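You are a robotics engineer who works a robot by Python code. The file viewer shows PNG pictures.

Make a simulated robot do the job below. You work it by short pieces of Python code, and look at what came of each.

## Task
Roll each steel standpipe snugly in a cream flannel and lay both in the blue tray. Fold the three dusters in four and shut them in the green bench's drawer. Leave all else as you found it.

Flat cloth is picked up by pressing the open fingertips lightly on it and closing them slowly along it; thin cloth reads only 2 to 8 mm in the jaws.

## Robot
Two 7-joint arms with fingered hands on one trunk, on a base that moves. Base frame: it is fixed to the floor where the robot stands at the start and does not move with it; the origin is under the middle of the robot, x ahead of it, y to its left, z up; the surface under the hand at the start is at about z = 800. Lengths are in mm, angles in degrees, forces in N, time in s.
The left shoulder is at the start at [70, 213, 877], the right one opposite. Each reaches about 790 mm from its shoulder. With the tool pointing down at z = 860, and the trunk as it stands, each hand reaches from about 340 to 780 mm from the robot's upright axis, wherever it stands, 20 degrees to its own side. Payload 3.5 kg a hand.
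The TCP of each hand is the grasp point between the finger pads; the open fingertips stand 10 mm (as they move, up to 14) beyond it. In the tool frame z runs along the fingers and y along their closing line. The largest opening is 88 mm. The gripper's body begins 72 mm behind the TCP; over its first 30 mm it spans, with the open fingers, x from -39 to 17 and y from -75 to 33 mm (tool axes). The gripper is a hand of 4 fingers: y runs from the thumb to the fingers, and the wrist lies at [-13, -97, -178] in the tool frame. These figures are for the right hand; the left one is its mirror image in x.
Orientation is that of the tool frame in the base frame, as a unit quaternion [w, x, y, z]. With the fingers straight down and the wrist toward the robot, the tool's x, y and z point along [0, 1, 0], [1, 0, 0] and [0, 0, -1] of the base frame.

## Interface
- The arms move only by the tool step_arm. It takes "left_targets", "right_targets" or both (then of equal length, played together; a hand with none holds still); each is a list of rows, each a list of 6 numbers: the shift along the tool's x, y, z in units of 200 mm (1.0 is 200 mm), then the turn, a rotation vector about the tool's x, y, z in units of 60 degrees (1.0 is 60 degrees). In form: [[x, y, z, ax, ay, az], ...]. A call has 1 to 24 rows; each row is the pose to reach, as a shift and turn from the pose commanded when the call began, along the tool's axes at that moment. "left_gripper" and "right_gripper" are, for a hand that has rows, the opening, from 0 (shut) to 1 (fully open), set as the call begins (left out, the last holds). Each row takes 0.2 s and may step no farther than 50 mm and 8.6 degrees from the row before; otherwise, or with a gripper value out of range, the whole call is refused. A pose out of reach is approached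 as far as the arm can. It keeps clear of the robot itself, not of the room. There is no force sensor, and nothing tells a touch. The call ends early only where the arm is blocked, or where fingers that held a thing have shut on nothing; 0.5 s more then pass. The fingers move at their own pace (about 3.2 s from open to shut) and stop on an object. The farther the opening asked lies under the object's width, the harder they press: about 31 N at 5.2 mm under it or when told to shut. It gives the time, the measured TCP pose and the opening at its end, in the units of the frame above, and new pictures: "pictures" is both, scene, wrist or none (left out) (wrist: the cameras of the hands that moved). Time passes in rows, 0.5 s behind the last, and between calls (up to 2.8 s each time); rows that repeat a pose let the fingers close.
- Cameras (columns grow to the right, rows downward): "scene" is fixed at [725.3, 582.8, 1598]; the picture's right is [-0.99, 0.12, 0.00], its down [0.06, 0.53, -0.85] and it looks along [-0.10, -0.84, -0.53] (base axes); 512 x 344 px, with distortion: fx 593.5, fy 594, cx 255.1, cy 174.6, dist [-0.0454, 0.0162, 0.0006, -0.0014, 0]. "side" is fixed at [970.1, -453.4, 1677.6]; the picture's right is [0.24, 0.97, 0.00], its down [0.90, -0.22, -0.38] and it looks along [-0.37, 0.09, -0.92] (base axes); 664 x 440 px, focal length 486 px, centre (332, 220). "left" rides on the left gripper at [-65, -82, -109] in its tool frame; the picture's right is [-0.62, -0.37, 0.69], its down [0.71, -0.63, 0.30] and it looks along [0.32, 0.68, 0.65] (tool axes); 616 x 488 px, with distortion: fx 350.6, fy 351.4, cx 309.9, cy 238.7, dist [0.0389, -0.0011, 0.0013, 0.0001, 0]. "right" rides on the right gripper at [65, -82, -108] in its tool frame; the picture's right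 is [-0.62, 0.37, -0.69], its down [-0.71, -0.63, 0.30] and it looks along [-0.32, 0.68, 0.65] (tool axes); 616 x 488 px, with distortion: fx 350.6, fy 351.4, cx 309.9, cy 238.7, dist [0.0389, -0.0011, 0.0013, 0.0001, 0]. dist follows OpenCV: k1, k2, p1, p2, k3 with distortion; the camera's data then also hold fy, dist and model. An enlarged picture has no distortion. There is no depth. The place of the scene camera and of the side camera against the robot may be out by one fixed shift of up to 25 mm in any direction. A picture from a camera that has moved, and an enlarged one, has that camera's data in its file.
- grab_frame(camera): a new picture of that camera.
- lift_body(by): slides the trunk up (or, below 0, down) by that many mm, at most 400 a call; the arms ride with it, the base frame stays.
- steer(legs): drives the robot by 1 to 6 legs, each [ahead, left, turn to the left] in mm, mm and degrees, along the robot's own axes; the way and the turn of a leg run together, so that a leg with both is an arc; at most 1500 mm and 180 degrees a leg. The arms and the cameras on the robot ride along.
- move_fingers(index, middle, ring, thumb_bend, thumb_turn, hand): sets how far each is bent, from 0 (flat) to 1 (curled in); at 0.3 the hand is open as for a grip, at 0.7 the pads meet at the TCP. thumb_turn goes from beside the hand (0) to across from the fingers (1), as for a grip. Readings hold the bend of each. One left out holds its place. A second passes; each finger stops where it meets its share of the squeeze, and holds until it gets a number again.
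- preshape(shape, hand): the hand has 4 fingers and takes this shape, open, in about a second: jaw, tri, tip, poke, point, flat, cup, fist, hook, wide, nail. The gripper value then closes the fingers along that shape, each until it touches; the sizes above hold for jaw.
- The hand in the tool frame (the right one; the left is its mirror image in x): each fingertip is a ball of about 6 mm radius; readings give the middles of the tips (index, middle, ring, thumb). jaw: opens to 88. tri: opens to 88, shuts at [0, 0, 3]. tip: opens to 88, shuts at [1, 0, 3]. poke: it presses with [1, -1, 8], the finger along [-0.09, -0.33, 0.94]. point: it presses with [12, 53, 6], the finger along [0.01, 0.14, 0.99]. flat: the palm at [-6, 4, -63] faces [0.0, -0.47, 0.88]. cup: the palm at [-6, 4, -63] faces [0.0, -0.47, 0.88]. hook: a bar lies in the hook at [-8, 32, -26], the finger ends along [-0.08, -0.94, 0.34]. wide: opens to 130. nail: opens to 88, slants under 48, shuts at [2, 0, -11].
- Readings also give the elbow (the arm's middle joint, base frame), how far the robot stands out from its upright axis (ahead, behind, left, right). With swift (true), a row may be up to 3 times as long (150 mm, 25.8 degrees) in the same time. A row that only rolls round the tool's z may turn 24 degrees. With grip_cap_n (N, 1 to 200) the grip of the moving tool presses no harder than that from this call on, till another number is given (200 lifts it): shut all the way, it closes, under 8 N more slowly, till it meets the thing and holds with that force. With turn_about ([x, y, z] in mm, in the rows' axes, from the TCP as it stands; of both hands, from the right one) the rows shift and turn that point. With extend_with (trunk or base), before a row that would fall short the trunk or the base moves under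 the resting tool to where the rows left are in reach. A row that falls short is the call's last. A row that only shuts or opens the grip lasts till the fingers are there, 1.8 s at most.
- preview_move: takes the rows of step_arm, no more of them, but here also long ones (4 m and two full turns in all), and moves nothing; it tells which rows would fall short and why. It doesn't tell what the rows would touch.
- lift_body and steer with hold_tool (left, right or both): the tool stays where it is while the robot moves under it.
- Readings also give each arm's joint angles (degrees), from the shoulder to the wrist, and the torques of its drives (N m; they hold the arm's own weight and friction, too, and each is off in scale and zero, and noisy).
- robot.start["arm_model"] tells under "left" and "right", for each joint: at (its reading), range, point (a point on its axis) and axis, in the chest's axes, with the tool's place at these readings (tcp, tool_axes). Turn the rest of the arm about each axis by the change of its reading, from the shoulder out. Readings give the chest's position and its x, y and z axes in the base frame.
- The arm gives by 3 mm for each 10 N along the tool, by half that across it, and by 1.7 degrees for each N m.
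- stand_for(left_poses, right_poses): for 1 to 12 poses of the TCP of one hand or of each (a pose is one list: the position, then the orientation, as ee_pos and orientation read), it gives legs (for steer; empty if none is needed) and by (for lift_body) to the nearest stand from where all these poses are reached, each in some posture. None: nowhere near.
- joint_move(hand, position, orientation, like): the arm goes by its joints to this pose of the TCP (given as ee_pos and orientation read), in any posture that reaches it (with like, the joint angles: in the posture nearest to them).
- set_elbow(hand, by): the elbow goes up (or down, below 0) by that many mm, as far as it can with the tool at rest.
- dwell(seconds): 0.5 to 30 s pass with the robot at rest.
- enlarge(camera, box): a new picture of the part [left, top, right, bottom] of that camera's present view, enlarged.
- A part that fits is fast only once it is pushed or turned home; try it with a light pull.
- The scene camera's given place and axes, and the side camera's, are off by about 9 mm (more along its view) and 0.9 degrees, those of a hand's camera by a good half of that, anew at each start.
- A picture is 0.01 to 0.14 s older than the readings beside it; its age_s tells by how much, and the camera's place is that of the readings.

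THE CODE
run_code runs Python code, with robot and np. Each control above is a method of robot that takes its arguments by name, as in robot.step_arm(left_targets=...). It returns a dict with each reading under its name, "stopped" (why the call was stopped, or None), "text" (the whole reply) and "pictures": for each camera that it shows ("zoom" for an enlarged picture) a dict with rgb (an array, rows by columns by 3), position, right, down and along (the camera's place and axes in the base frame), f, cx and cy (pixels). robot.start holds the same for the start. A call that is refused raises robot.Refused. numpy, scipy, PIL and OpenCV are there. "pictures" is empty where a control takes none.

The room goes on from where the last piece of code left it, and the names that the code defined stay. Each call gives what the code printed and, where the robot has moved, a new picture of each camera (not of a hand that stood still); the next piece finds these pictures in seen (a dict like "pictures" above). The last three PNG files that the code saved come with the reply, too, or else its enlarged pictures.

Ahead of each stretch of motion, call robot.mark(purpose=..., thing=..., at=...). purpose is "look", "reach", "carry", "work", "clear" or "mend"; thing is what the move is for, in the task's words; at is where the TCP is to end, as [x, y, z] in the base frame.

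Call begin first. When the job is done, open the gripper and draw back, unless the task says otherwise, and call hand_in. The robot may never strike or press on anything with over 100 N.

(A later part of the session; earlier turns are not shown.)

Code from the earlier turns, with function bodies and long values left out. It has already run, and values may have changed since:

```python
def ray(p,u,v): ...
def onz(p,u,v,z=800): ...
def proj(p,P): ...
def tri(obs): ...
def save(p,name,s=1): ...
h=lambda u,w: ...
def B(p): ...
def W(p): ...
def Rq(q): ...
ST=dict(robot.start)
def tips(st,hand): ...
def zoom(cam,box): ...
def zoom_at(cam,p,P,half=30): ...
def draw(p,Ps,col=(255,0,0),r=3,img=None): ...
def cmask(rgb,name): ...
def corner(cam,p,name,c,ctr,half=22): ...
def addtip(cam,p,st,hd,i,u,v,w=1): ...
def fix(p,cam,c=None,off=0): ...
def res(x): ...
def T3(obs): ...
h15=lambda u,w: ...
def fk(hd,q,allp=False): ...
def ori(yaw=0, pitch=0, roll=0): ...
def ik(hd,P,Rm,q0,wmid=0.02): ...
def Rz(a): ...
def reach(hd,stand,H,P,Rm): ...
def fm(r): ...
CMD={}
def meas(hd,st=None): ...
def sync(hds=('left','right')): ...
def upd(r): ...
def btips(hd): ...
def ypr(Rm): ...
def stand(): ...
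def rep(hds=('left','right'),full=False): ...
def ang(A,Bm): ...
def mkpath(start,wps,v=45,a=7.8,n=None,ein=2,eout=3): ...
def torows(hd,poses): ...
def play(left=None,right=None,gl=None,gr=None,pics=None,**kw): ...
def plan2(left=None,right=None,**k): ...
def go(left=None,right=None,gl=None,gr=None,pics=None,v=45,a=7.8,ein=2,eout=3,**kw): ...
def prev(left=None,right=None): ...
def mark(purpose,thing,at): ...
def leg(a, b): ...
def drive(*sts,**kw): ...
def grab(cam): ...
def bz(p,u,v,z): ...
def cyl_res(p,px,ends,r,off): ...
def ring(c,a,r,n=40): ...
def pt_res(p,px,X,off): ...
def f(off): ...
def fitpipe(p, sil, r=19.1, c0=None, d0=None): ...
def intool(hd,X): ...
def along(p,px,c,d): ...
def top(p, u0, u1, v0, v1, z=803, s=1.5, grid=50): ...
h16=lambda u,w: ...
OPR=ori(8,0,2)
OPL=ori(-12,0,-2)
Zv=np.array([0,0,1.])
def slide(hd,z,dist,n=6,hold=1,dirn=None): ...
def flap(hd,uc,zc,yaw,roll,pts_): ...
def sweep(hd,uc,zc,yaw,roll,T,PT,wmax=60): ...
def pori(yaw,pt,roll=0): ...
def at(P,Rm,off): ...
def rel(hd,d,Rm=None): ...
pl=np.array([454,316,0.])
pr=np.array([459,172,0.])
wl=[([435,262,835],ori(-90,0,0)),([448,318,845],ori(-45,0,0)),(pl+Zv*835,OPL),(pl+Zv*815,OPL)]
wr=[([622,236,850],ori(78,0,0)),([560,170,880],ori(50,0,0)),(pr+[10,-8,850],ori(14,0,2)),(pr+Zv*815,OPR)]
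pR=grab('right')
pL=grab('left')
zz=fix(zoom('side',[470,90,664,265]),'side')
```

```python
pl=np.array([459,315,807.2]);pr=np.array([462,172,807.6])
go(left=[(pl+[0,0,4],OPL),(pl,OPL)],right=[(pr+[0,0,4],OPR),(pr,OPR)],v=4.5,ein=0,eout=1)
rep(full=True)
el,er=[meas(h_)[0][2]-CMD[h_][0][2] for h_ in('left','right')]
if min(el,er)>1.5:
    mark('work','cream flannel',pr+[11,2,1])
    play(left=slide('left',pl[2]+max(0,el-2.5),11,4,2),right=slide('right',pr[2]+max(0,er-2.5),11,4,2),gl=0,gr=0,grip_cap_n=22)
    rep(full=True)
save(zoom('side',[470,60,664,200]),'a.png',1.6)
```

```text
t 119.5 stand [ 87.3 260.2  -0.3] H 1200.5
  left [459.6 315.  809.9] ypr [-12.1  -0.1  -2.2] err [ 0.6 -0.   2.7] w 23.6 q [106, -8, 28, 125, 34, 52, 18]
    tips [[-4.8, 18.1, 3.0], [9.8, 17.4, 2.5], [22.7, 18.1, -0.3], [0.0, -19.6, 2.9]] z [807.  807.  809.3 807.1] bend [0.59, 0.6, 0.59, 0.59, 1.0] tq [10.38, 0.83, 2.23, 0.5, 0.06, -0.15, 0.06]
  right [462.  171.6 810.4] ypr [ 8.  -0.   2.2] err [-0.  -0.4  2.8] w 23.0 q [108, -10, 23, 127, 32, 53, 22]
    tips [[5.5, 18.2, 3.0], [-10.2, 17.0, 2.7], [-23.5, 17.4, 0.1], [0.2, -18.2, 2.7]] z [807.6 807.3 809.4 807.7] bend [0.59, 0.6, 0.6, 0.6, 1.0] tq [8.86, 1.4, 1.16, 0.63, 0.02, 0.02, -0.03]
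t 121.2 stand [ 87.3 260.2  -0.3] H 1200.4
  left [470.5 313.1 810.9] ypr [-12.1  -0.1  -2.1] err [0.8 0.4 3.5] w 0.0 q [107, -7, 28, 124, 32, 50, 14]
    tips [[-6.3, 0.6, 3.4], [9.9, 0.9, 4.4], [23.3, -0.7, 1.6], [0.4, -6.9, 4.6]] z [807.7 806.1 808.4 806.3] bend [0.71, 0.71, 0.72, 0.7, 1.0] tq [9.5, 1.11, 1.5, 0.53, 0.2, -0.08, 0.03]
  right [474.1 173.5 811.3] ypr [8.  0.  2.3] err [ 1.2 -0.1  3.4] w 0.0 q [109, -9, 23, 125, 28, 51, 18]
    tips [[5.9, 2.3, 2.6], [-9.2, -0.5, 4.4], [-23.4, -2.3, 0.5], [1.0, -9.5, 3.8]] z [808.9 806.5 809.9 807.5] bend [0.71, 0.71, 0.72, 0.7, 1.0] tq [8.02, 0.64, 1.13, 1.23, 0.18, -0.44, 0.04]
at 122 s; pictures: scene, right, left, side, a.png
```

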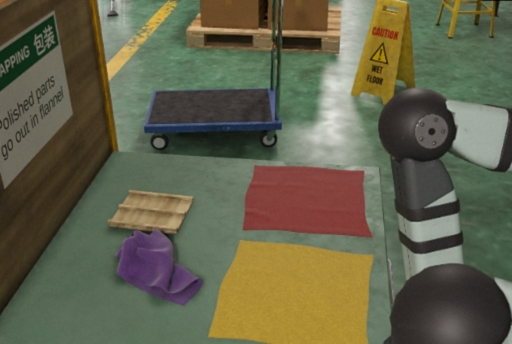

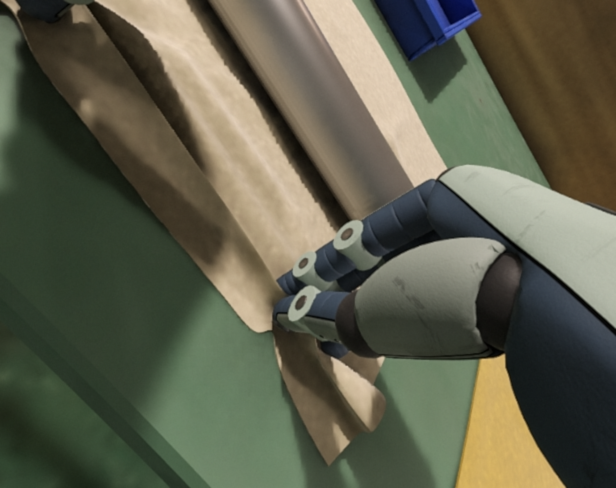

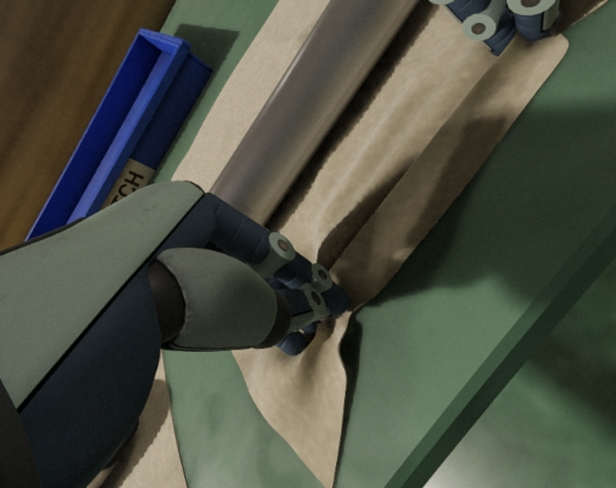

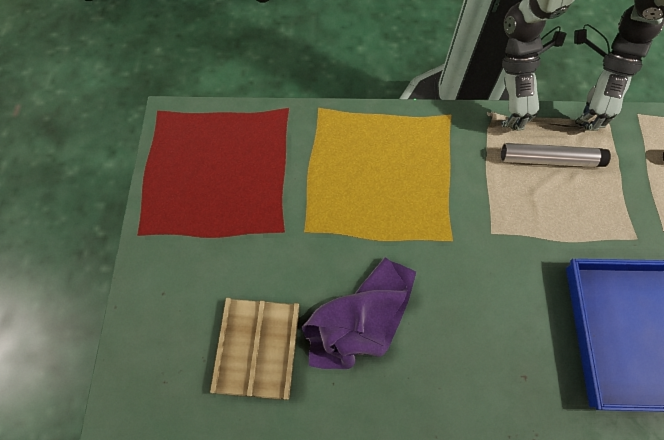

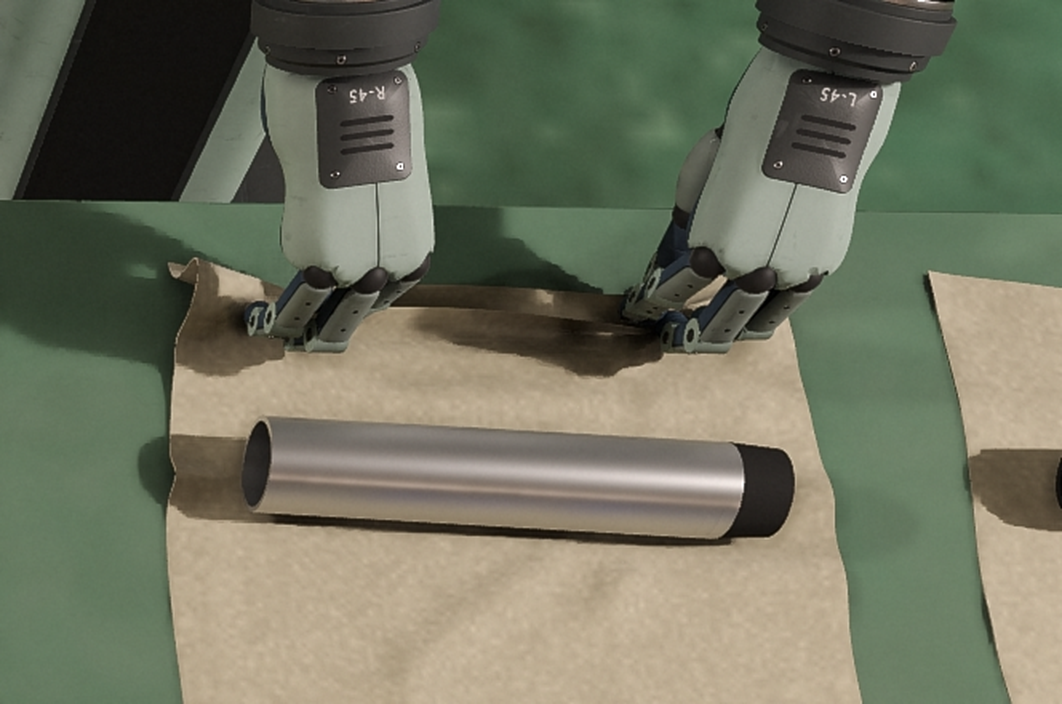

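```python
FP1=[(-78,12,-2),(-52,38,-8),(-20,48,-15)]
FP2=[(8,45,-21),(28,33,-26),(42,20,-29),(50.5,8,-30)]
wl=flap('left',559,820,-12,-2,FP1+FP2);wr=flap('right',554,820.5,8,2,FP1+FP2)
mark('work','cream flannel',wr[-1][0])
go(left=wl[:3],right=wr[:3],v=14,a=4,ein=1,eout=1)
rep(full=True)
save(zoom('side',[470,60,664,200]),'a.png',1.6)
```

```text
t 123.9 stand [ 87.3 260.2  -0.3] H 1200.3
  left [544.3 313.  871. ] ypr [-12.6 -15.   -5.4] err [ 0.6 -0.1  0.6] w 0.0 q [120, 3, 29, 110, 20, 10, -3]
    tips [[-5.3, -0.7, 2.0], [10.5, 3.2, 3.8], [22.7, -1.6, 0.9], [1.3, 3.3, 0.7]] z [869.7 865.6 868.5 869.4] bend [0.72, 0.71, 0.72, 0.7, 1.0] tq [13.03, 1.46, 2.46, -2.24, 0.23, 0.49, 0.04]
  right [539.2 173.9 872.2] ypr [  8.6 -14.8   4.2] err [0.4 0.4 1.4] w 0.0 q [123, 1, 24, 113, 17, 11, 1]
    tips [[6.9, 3.8, 3.8], [-7.1, 3.6, 3.3], [-23.4, -2.3, 0.5], [0.5, -3.0, 3.1]] z [868.1 867.6 870.7 870. ] bend [0.68, 0.7, 0.72, 0.7, 1.0] tq [11.52, 1.19, 1.73, -1.79, 0.33, 0.35, 0.01]
at 124 s; pictures: scene, right, left, side, a.png
```

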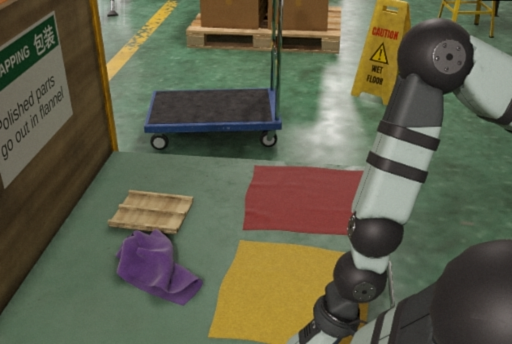

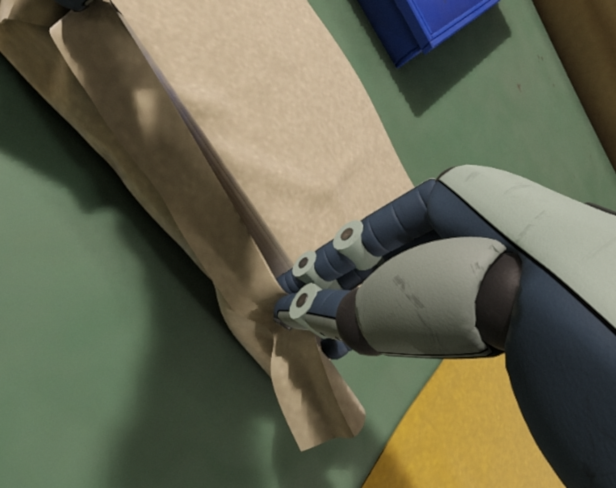

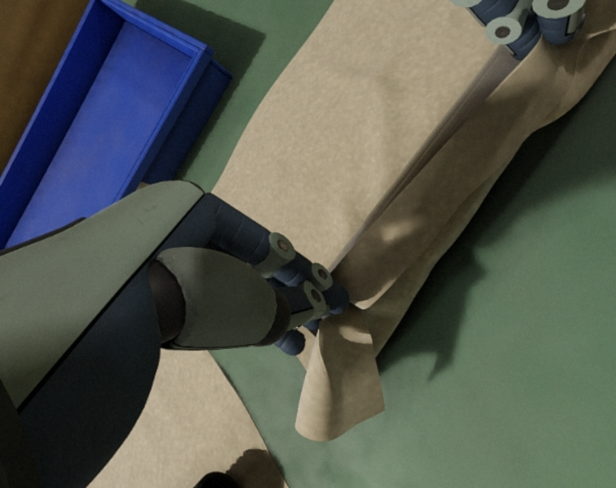

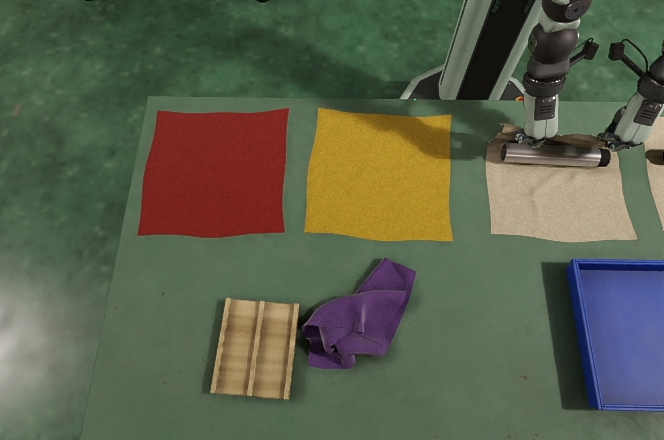

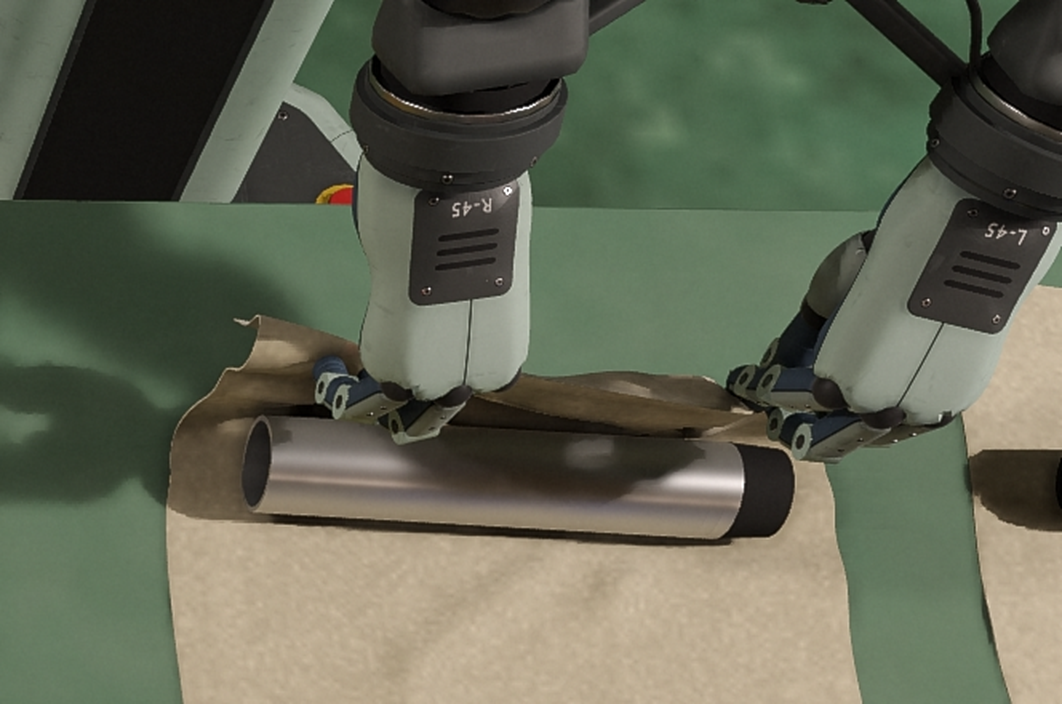

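```python
go(left=[(p-[2,0,0],Q) for p,Q in wl[3:]],right=[(p-[1,0,0],Q) for p,Q in wr[3:]],v=12,a=4,ein=1,eout=3)
rep(full=True)
save(zoom('side',[470,90,664,230]),'a.png',1.6)
```

```text
t 126.7 stand [ 87.3 260.2  -0.3] H 1200.3
  left [612.9 313.  829.6] ypr [-14.1 -29.3  -9.3] err [ 0.2 -0.   0.5] w 0.0 q [104, -1, 25, 74, 17, -24, -11]
    tips [[-5.3, -0.7, 2.0], [10.5, 3.2, 3.8], [22.7, -1.6, 0.9], [1.3, 3.3, 0.7]] z [829.  823.3 826.4 827.2] bend [0.72, 0.71, 0.72, 0.7, 1.0] tq [16.41, 1.55, 2.42, -3.41, -0.16, 0.22, 0.06]
  right [609.2 173.3 830.4] ypr [  9.4 -29.5   6.6] err [ 0.6 -0.2  0.9] w 0.0 q [107, -2, 21, 77, 15, -23, -6]
    tips [[6.9, 3.8, 3.8], [-7.1, 3.6, 3.3], [-23.4, -2.3, 0.5], [0.5, -3.0, 3.1]] z [825.9 825.1 828.7 829.3] bend [0.68, 0.7, 0.72, 0.7, 1.0] tq [14.65, 1.09, 1.84, -3.06, -0.07, 0.19, 0.03]
at 127 s; pictures: scene, right, left, side, a.png
```

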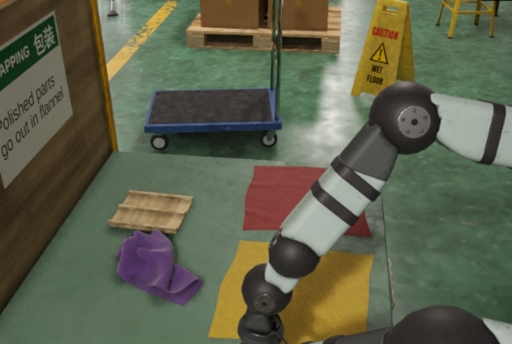

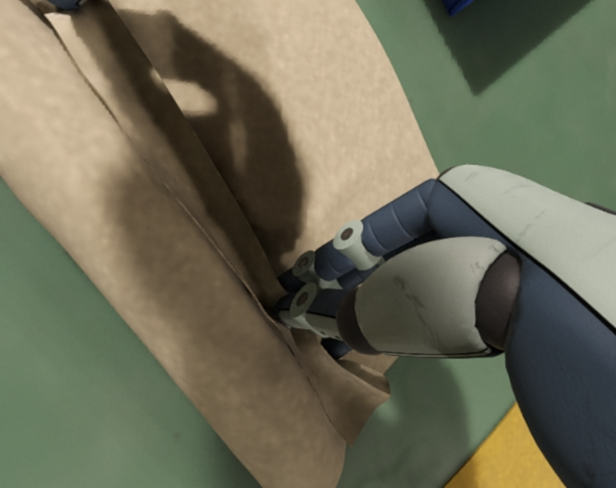

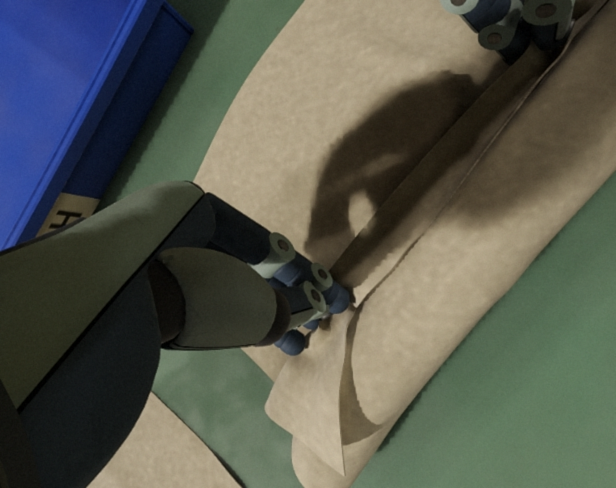

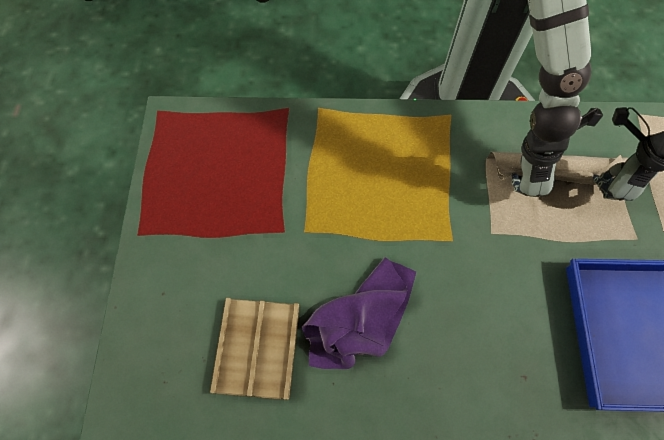

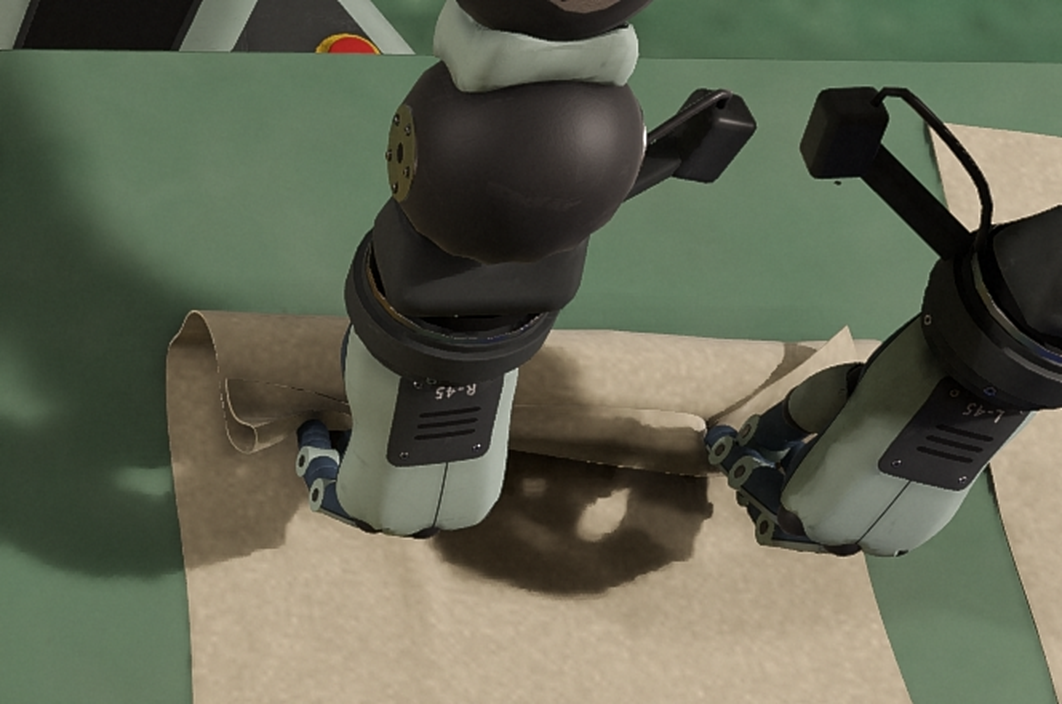

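```python
T=[(0,0),(1,0),(3,-1),(6,-2),(10,-2),(15,-1),(19,3),(22,12),(23,24),(23,32)]
PT=[-29,-26,-22,-18,-14,-10,-6,-2,2,5]
sl=sweep('left',607,829,-12,-2,T,PT,36);sr=sweep('right',603,830,8,2,T,PT,36)
mark('clear','cream flannel',sr[-1][0])
play(left=sl,right=sr,gl=36,gr=36)
rep()
save(zoom('side',[470,100,664,240]),'a.png',1.6)
```

```text
t 129.9 stand [ 87.3 260.2  -0.3] H 1198.8
  left [654.4 309.1 866.2] ypr [-12.    4.8  -1.1] err [0.8 0.5 0.3] w 36.7 q [113, 0, 25, 96, 17, 24, -9]
  right [650.6 176.2 867.9] ypr [8.  5.1 1.4] err [ 0.6 -0.5  1. ] w 37.2 q [115, -2, 20, 99, 15, 25, -3]
at 130 s; pictures: scene, right, left, side, a.png
```

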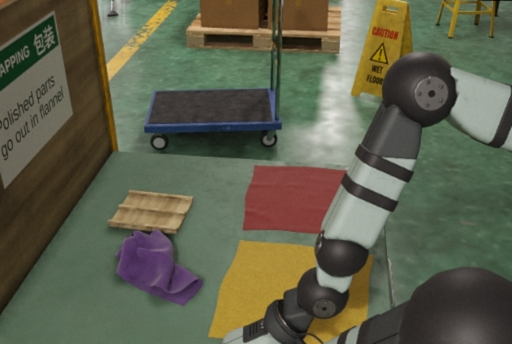

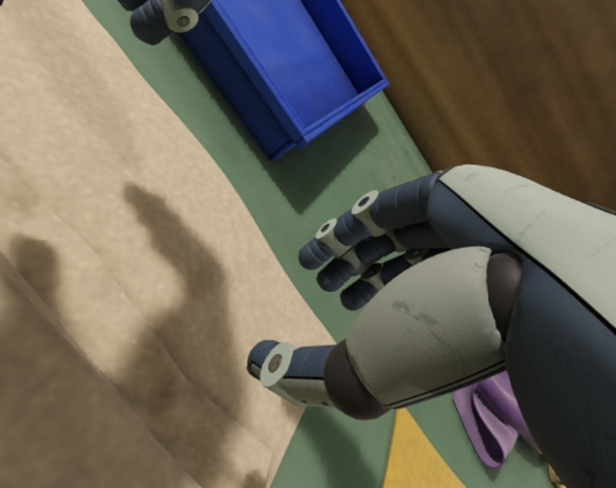

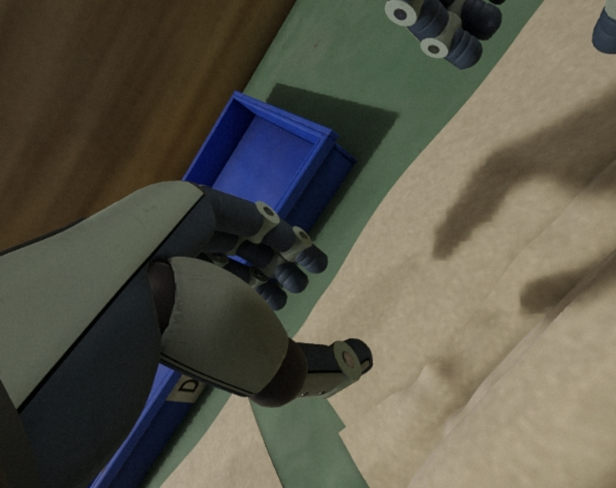

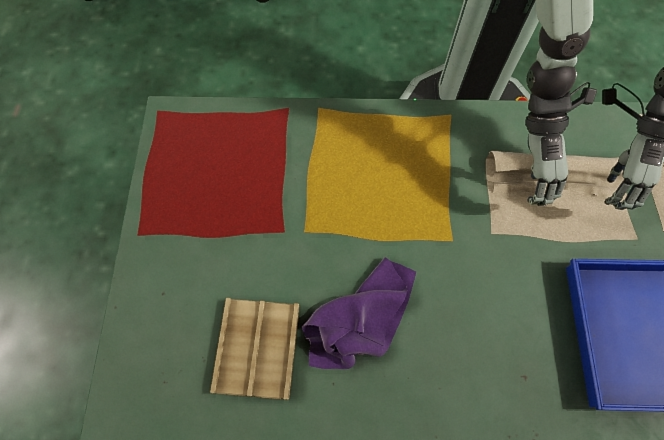

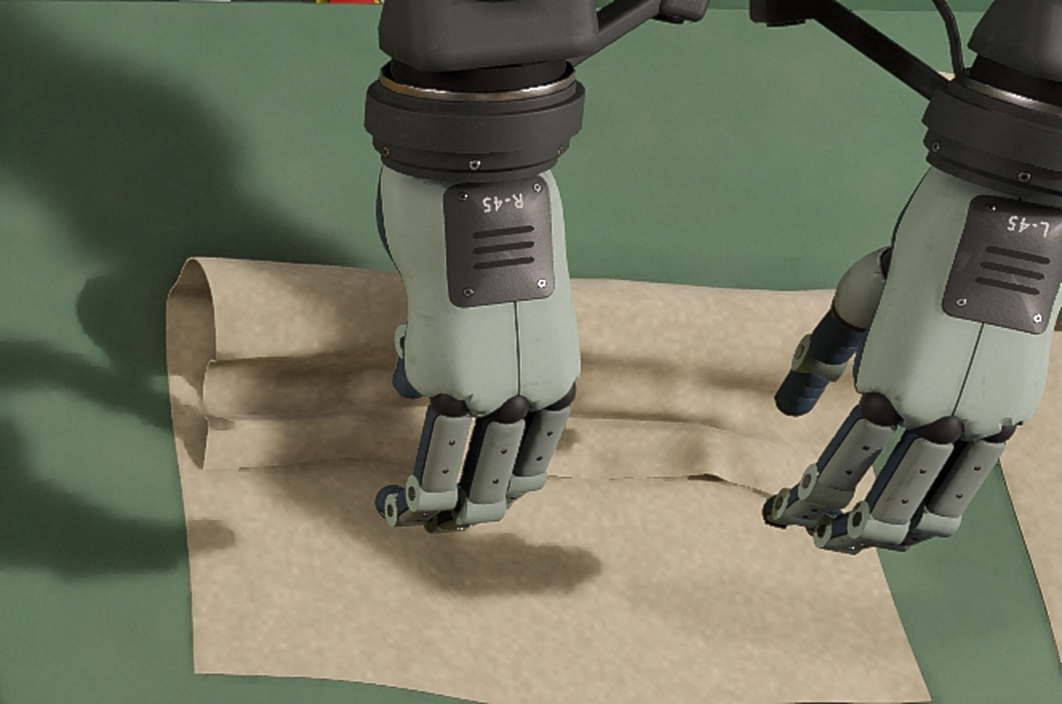

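```python
mark('reach','steel standpipe',[520,172,850])
upd(robot.preshape(shape='flat',hand='left'));upd(robot.preshape(shape='flat',hand='right'))
rep(full=True)
n_=np.array([0,-.47,.883]);f_=np.array([0,.883,.47])
for hd in('left','right'):
    t=np.array(ST[hd+'_fingertips']);print(hd,'n',t@n_,'f',t@f_)
zz=fix(zoom('side',[470,100,664,265]),'side');save(np.hstack([top(zz,500,760,80,410,823,s=2,grid=20),top(zz,500,760,80,410,804,s=2,grid=20)]),'a.png')
```

```text
t 131.7 stand [ 87.3 260.2  -0.3] H 1198.8
  left [653.7 308.8 866.4] ypr [-12.    4.7  -1.1] err [0.  0.2 0.5] w 0.0 q [113, 0, 25, 96, 17, 24, -9]
    tips [[-9.9, 81.3, -20.1], [8.8, 89.3, -16.9], [27.0, 78.6, -15.3], [-36.2, 46.9, -39.1]] z [893.3 890.4 887.5 909.9] bend [0.0, 0.0, 0.02, 0.32, 0.01] tq [14.81, 1.82, 2.89, -3.08, -0.3, 0.67, 0.06]
  right [650.3 176.4 867.8] ypr [8.  5.  1.4] err [ 0.4 -0.4  0.9] w 80.6 q [115, -2, 20, 99, 15, 25, -3]
    tips [[8.6, 78.0, -18.7], [-9.1, 87.7, -15.2], [-27.1, 75.2, -13.3], [41.2, 43.3, -38.9]] z [893.5 890.4 887.  911.3] bend [0.03, 0.02, 0.07, 0.71, 0.09] tq [13.46, 1.52, 1.88, -2.7, -0.11, 0.63, 0.05]
left n [-56.  -56.9 -50.5 -56.6] f [62.3 70.9 62.2 23. ]
right n [-53.2 -54.6 -47.1 -54.7] f [60.1 70.3 60.2 20. ]
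at 132 s; pictures: scene, right, left, side, a.png
```

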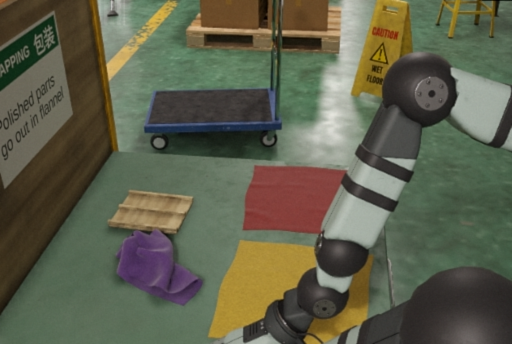

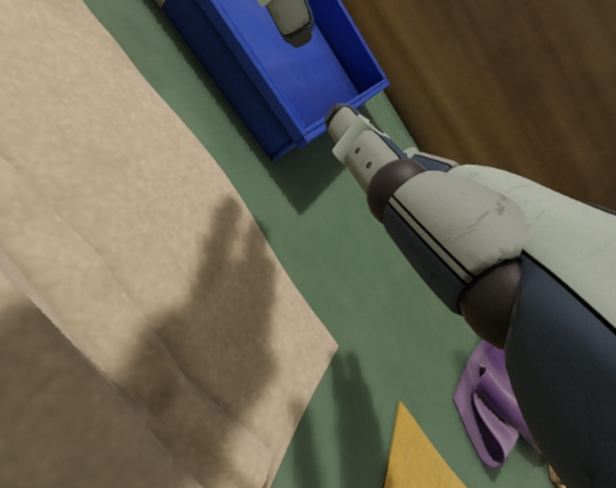

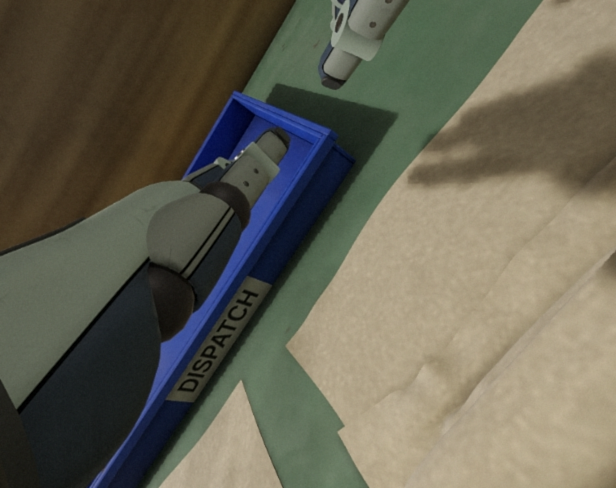

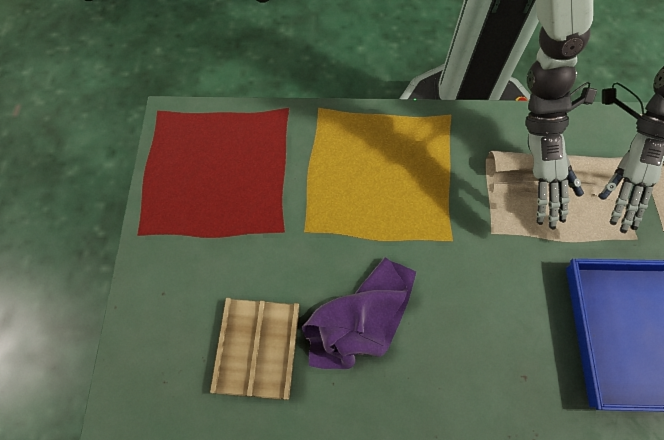

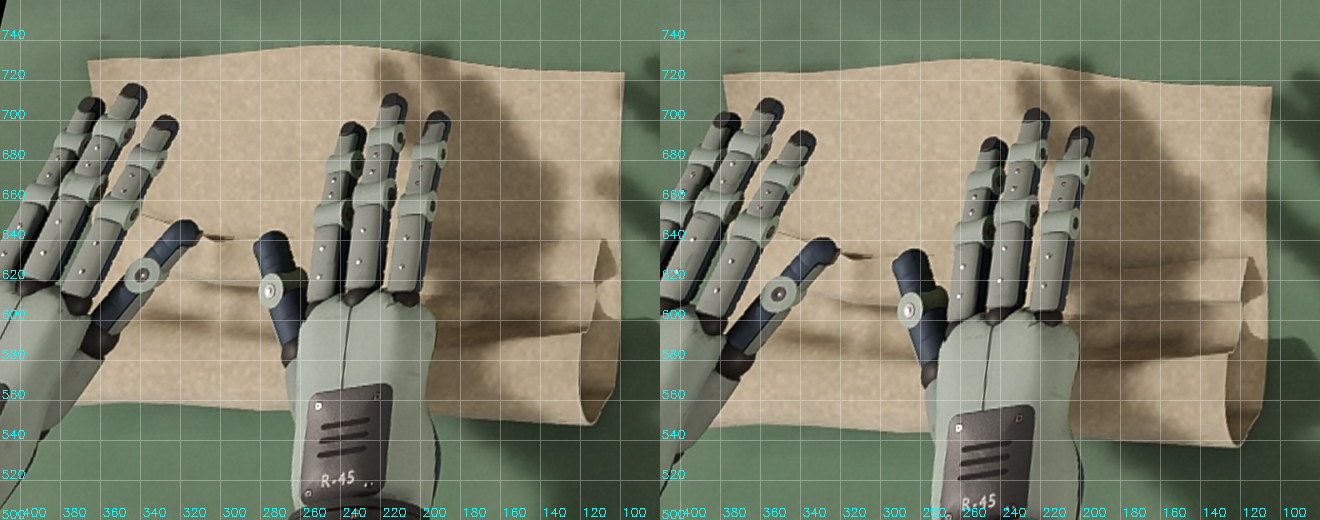

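```python
FLL,FLR=ori(-12,28,0),ori(8,28,0)
wl=[([600,311,845],ori(-12,20,0)),([552,311,812],FLL),([552,311,800],FLL)]
wr=[([592,175,846],ori(8,20,0)),([543,175,812],FLR),([543,175,801],FLR)]
prev(left=wl+[([495,311,788],FLL),([690,311,788],FLL)],right=wr+[([486,175,788],FLR),([680,175,788],FLR)])
mark('reach','steel standpipe',[543,175,790])
go(left=wl,right=wr,v=22,a=6)
rep(full=True)
for hd in('left','right'):
    t=np.array(ST[hd+'_fingertips']);print(hd,'n',t@n_,'f',t@f_)
save(zoom('side',[470,90,664,230]),'a.png',1.6)
```

```text
every row is in reach
left fingertips at the last pose, as now bent (base frame): [[798.0, 88.0, 844.0], [814.0, 101.0, 845.0], [814.0, 121.0, 839.0], [751.0, 82.0, 845.0]]
right fingertips at the last pose, as now bent (base frame): [[763.0, -3.0, 841.0], [771.0, -23.0, 842.0], [759.0, -39.0, 835.0], [728.0, 33.0, 844.0]]
t 134.1 stand [ 87.3 260.2  -0.3] H 1198.9
  left [551.8 310.7 800.7] ypr [-12.   27.7  -0.5] err [-0.2 -0.3  0.7] w 0.0 q [93, -4, 23, 110, 22, 81, -1]
    tips [[-9.9, 81.3, -20.1], [8.8, 89.3, -16.9], [27.6, 79.0, -17.4], [-34.0, 46.6, -39.2]] z [856.4 857.1 852.6 857.3] bend [0.0, 0.0, 0.01, 0.7, 0.0] tq [12.73, 1.05, 2.77, 0.47, -0.04, 0.76, 0.03]
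  right [543.3 174.3 801.8] ypr [ 8.  28.1  0.3] err [ 0.3 -0.7  0.8] w 0.0 q [89, 2, 29, 112, 41, 85, 10]
    tips [[9.4, 81.4, -21.6], [-8.0, 86.3, -12.3], [-26.9, 82.1, -20.1], [34.3, 46.7, -40.4]] z [859.2 853.3 858.1 859.6] bend [0.0, 0.01, 0.0, 0.7, 0.0] tq [11.6, 0.34, 2.81, 1.03, 0.16, 0.63, 0.06]
left n [-56.  -56.9 -52.5 -56.5] f [62.3 70.9 61.6 22.7]
right n [-57.3 -51.4 -56.3 -57.6] f [61.7 70.4 63.  22.2]
at 134 s; pictures: scene, right, left, side, a.png
```

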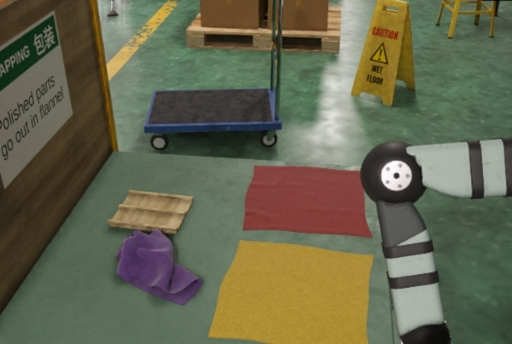

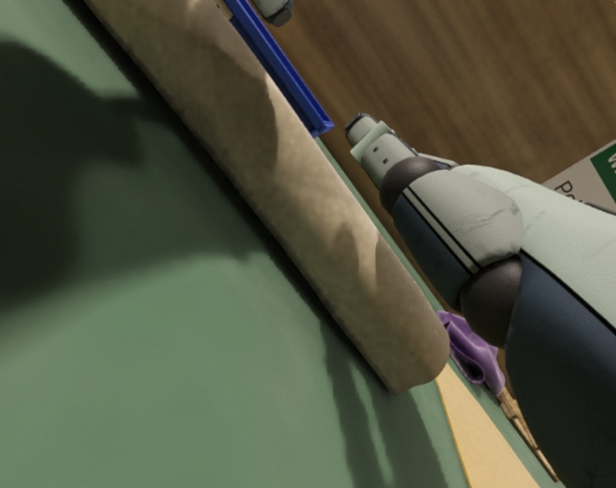

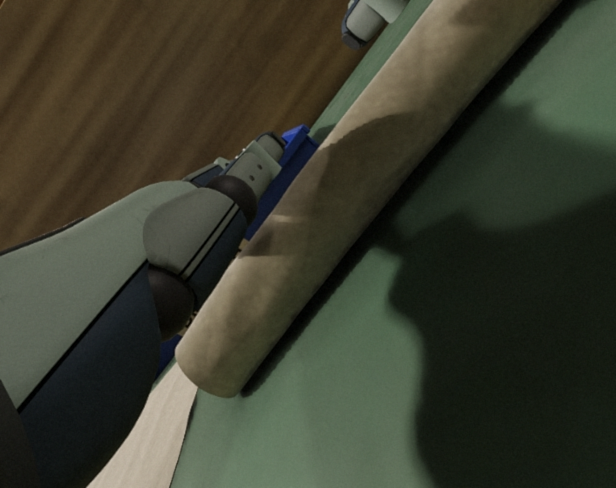

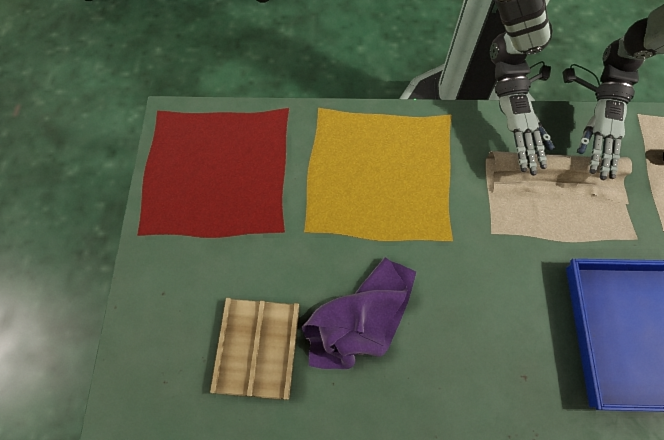

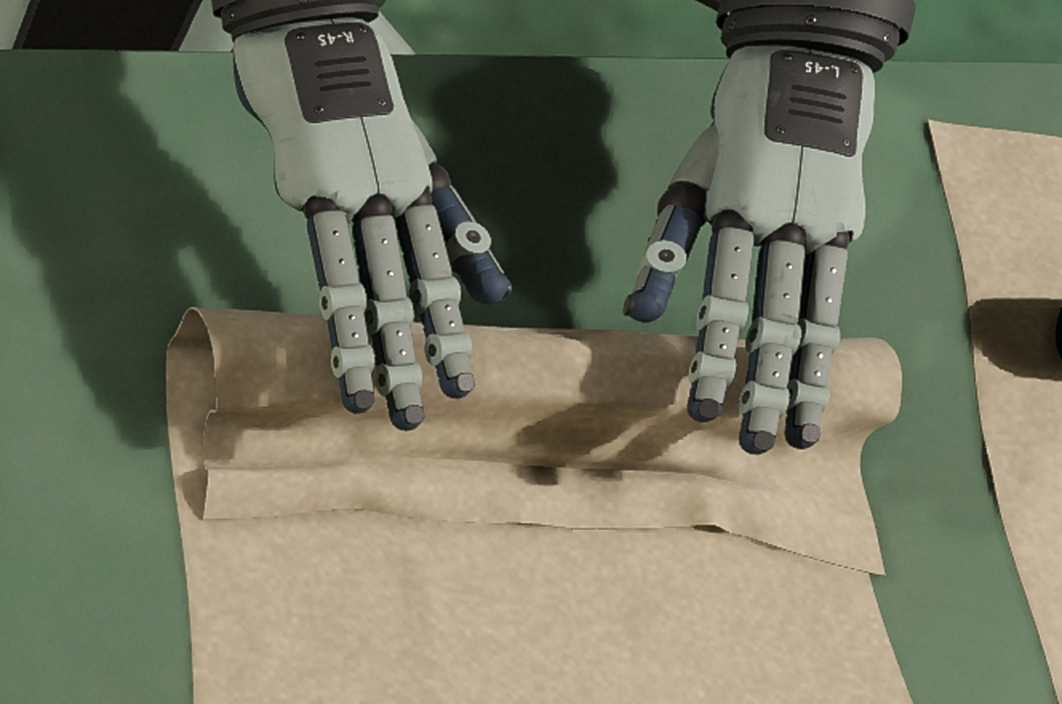

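```python
go(left=[([546,311,794],FLL),([545,311,785],FLL)],right=[([537,175,795],FLR),([536,175,786],FLR)],v=5,ein=1,eout=1)
def rp():
    rep(full=True)
    for hd in('left','right'):
        t=np.array(ST[hd+'_fingertips']);print(hd,'n',t@n_)
rp()
```

```text
t 135.6 stand [ 87.3 260.2  -0.3] H 1198.9
  left [545.2 311.3 786.2] ypr [-12.   27.8  -0.3] err [0.2 0.3 1.2] w 0.0 q [90, -5, 22, 109, 22, 82, 0]
    tips [[-9.9, 81.3, -20.1], [8.8, 89.3, -16.9], [27.2, 81.1, -18.0], [-34.0, 46.6, -39.2]] z [842.  842.8 839.9 842.8] bend [0.0, 0.0, 0.0, 0.7, 0.0] tq [11.55, -0.57, 2.12, 0.35, -0.17, 0.62, 0.11]
  right [536.6 175.  787.7] ypr [ 8.  28.1  0.3] err [ 0.6 -0.   1.7] w 0.0 q [86, 1, 28, 110, 40, 86, 11]
    tips [[9.4, 81.4, -21.6], [-9.4, 87.6, -14.2], [-26.9, 82.1, -20.1], [34.3, 46.7, -40.4]] z [845.2 841.5 844.  845.5] bend [0.0, 0.0, 0.0, 0.7, 0.0] tq [10.25, 0.7, 2.67, 1.17, 0.13, 0.58, 0.03]
left n [-56.  -56.9 -54.  -56.5]
right n [-57.3 -53.7 -56.3 -57.6]
at 136 s; pictures: scene, right, left, side
```

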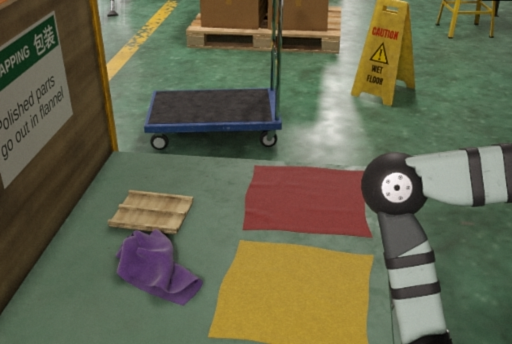

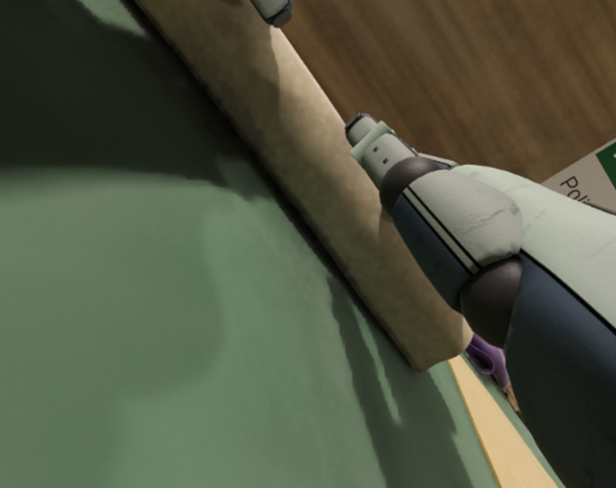

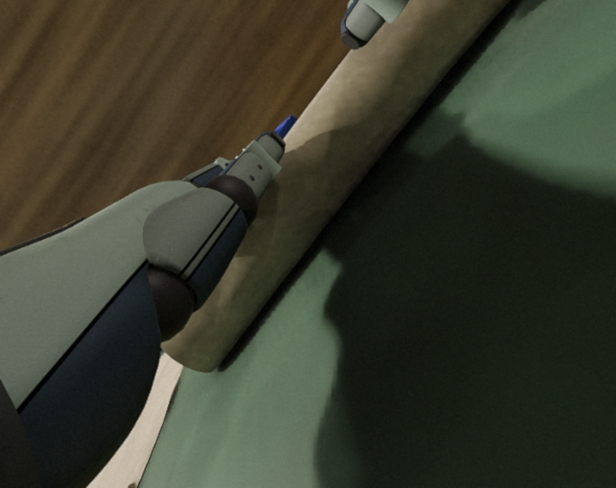

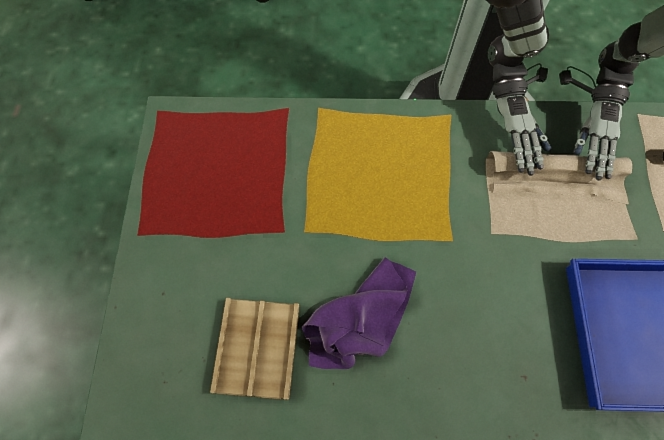

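```python
go(left=[([545,311,782],FLL)],right=[([536,175,783],FLR)],v=3,ein=0,eout=0)
rp()
mark('work','steel standpipe',[492,175,786])
go(left=[([499,311,785],FLL)],right=[([493,175,786],FLR)],v=8,ein=1,eout=2)
rp()
save(zoom('side',[470,90,664,230]),'a.png',1.6)
```

```text
t 136.3 stand [ 87.3 260.2  -0.3] H 1198.9
  left [544.4 310.5 782.8] ypr [-12.   27.7  -0.3] err [-0.6 -0.5  0.8] w 0.0 q [90, -5, 21, 108, 22, 82, 0]
    tips [[-9.6, 81.0, -21.4], [8.8, 89.3, -16.9], [28.1, 82.4, -21.5], [-34.0, 46.6, -39.2]] z [839.4 839.2 840.  839.3] bend [0.0, 0.0, 0.0, 0.7, 0.0] tq [11.69, 0.73, 2.73, 0.34, 0.03, 0.86, -0.01]
  right [536.2 174.9 784.4] ypr [ 8.  28.2  0.2] err [ 0.2 -0.1  1.4] w 0.0 q [86, 0, 28, 109, 40, 86, 11]
    tips [[10.5, 83.0, -22.6], [-9.2, 89.9, -18.0], [-26.9, 82.1, -20.1], [34.3, 46.7, -40.4]] z [843.6 842.7 840.8 842.2] bend [0.0, 0.0, 0.0, 0.7, 0.0] tq [10.03, -0.25, 2.24, 0.73, 0.04, 0.4, 0.07]
left n [-57.  -56.9 -57.7 -56.5]
right n [-59.  -58.1 -56.3 -57.6]
t 138.6 stand [ 87.3 260.2  -0.3] H 1199.0
  left [498.7 311.  786.2] ypr [-12.   27.8  -0.3] err [-0.3  0.   1.2] w 0.0 q [85, 0, 26, 115, 24, 92, -5]
    tips [[-9.1, 80.4, -21.0], [8.8, 89.3, -16.9], [27.6, 82.2, -20.1], [-34.0, 46.6, -39.2]] z [842.3 842.8 842.2 842.8] bend [0.0, 0.0, 0.0, 0.7, 0.0] tq [10.55, -0.87, 2.55, 1.31, -0.15, 0.61, 0.09]
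  right [492.9 174.6 787.4] ypr [ 8.  28.3  0.3] err [-0.1 -0.4  1.4] w 0.0 q [80, 8, 34, 116, 41, 96, 3]
    tips [[9.1, 80.4, -21.0], [-8.9, 89.1, -16.5], [-26.9, 82.1, -20.1], [34.3, 46.7, -40.4]] z [844.  844.1 843.9 845.3] bend [0.0, 0.0, 0.0, 0.7, 0.0] tq [9.44, 0.58, 2.3, 2.0, 0.03, 0.2, 0.09]
left n [-56.3 -56.9 -56.4 -56.5]
right n [-56.3 -56.4 -56.3 -57.6]
at 139 s; pictures: scene, right, left, side, a.png
```

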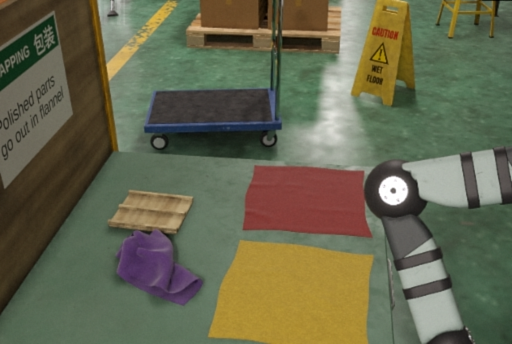

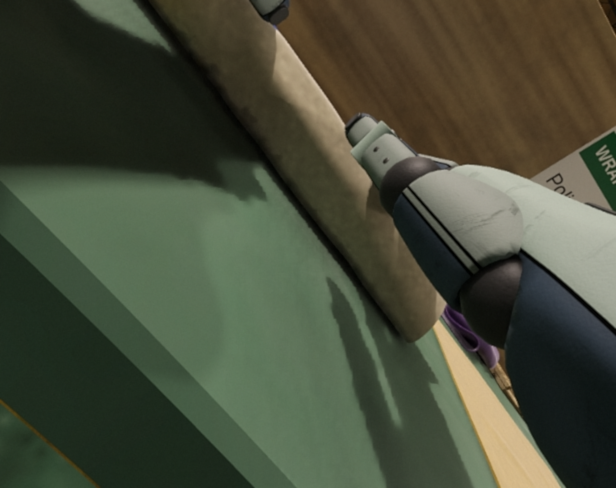

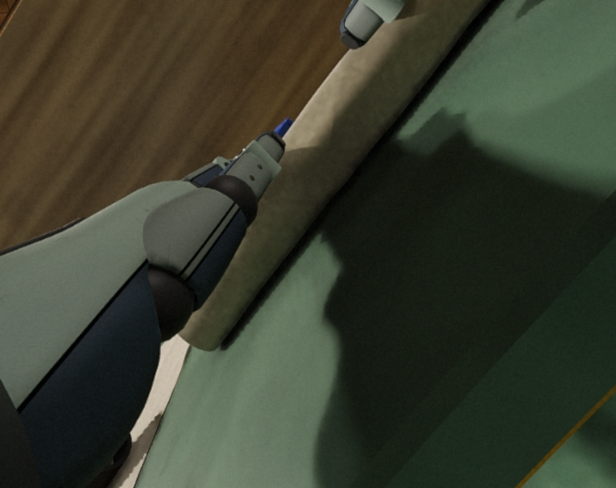

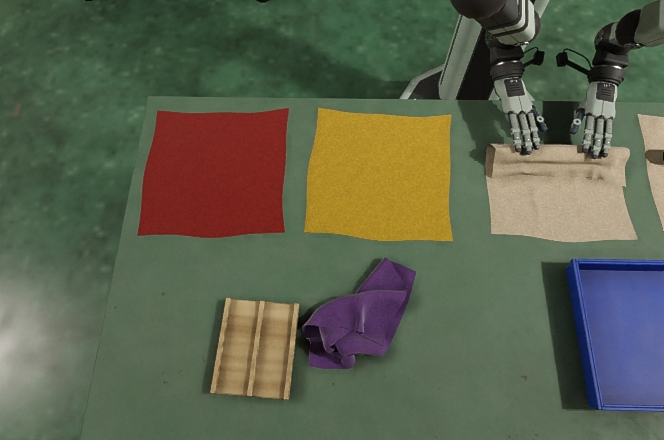

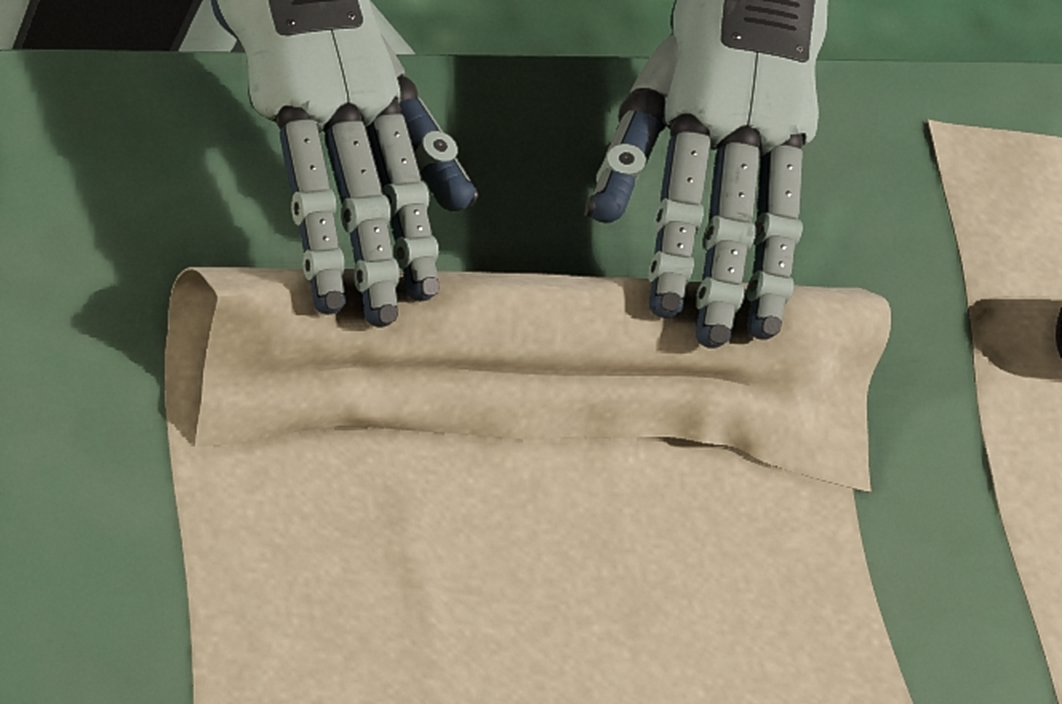

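```python
zz=fix(zoom('side',[470,100,664,265]),'side');save(np.hstack([top(zz,500,660,80,410,823,s=2,grid=20),top(zz,500,660,80,410,804,s=2,grid=20)]),'a.png')
pR=grab('right');pL=grab('left')
print(fitpipe(pR,[(150,2),(290,192),(405,338),(287,38),(340,118)],r=20.3,c0=[551,175,820],d0=[.05,1,0]))
save(np.hstack([pL['rgb'],pR['rgb']]),'b.png')
```

```text
(array([553.1, 174.9, 819.9]), array([-0.,  1.,  0.]), array([-0.6,  1.1, -0.6,  0.1, -0.1, -0.2,  0.1]))
at 139 s; pictures: a.png, b.png
```

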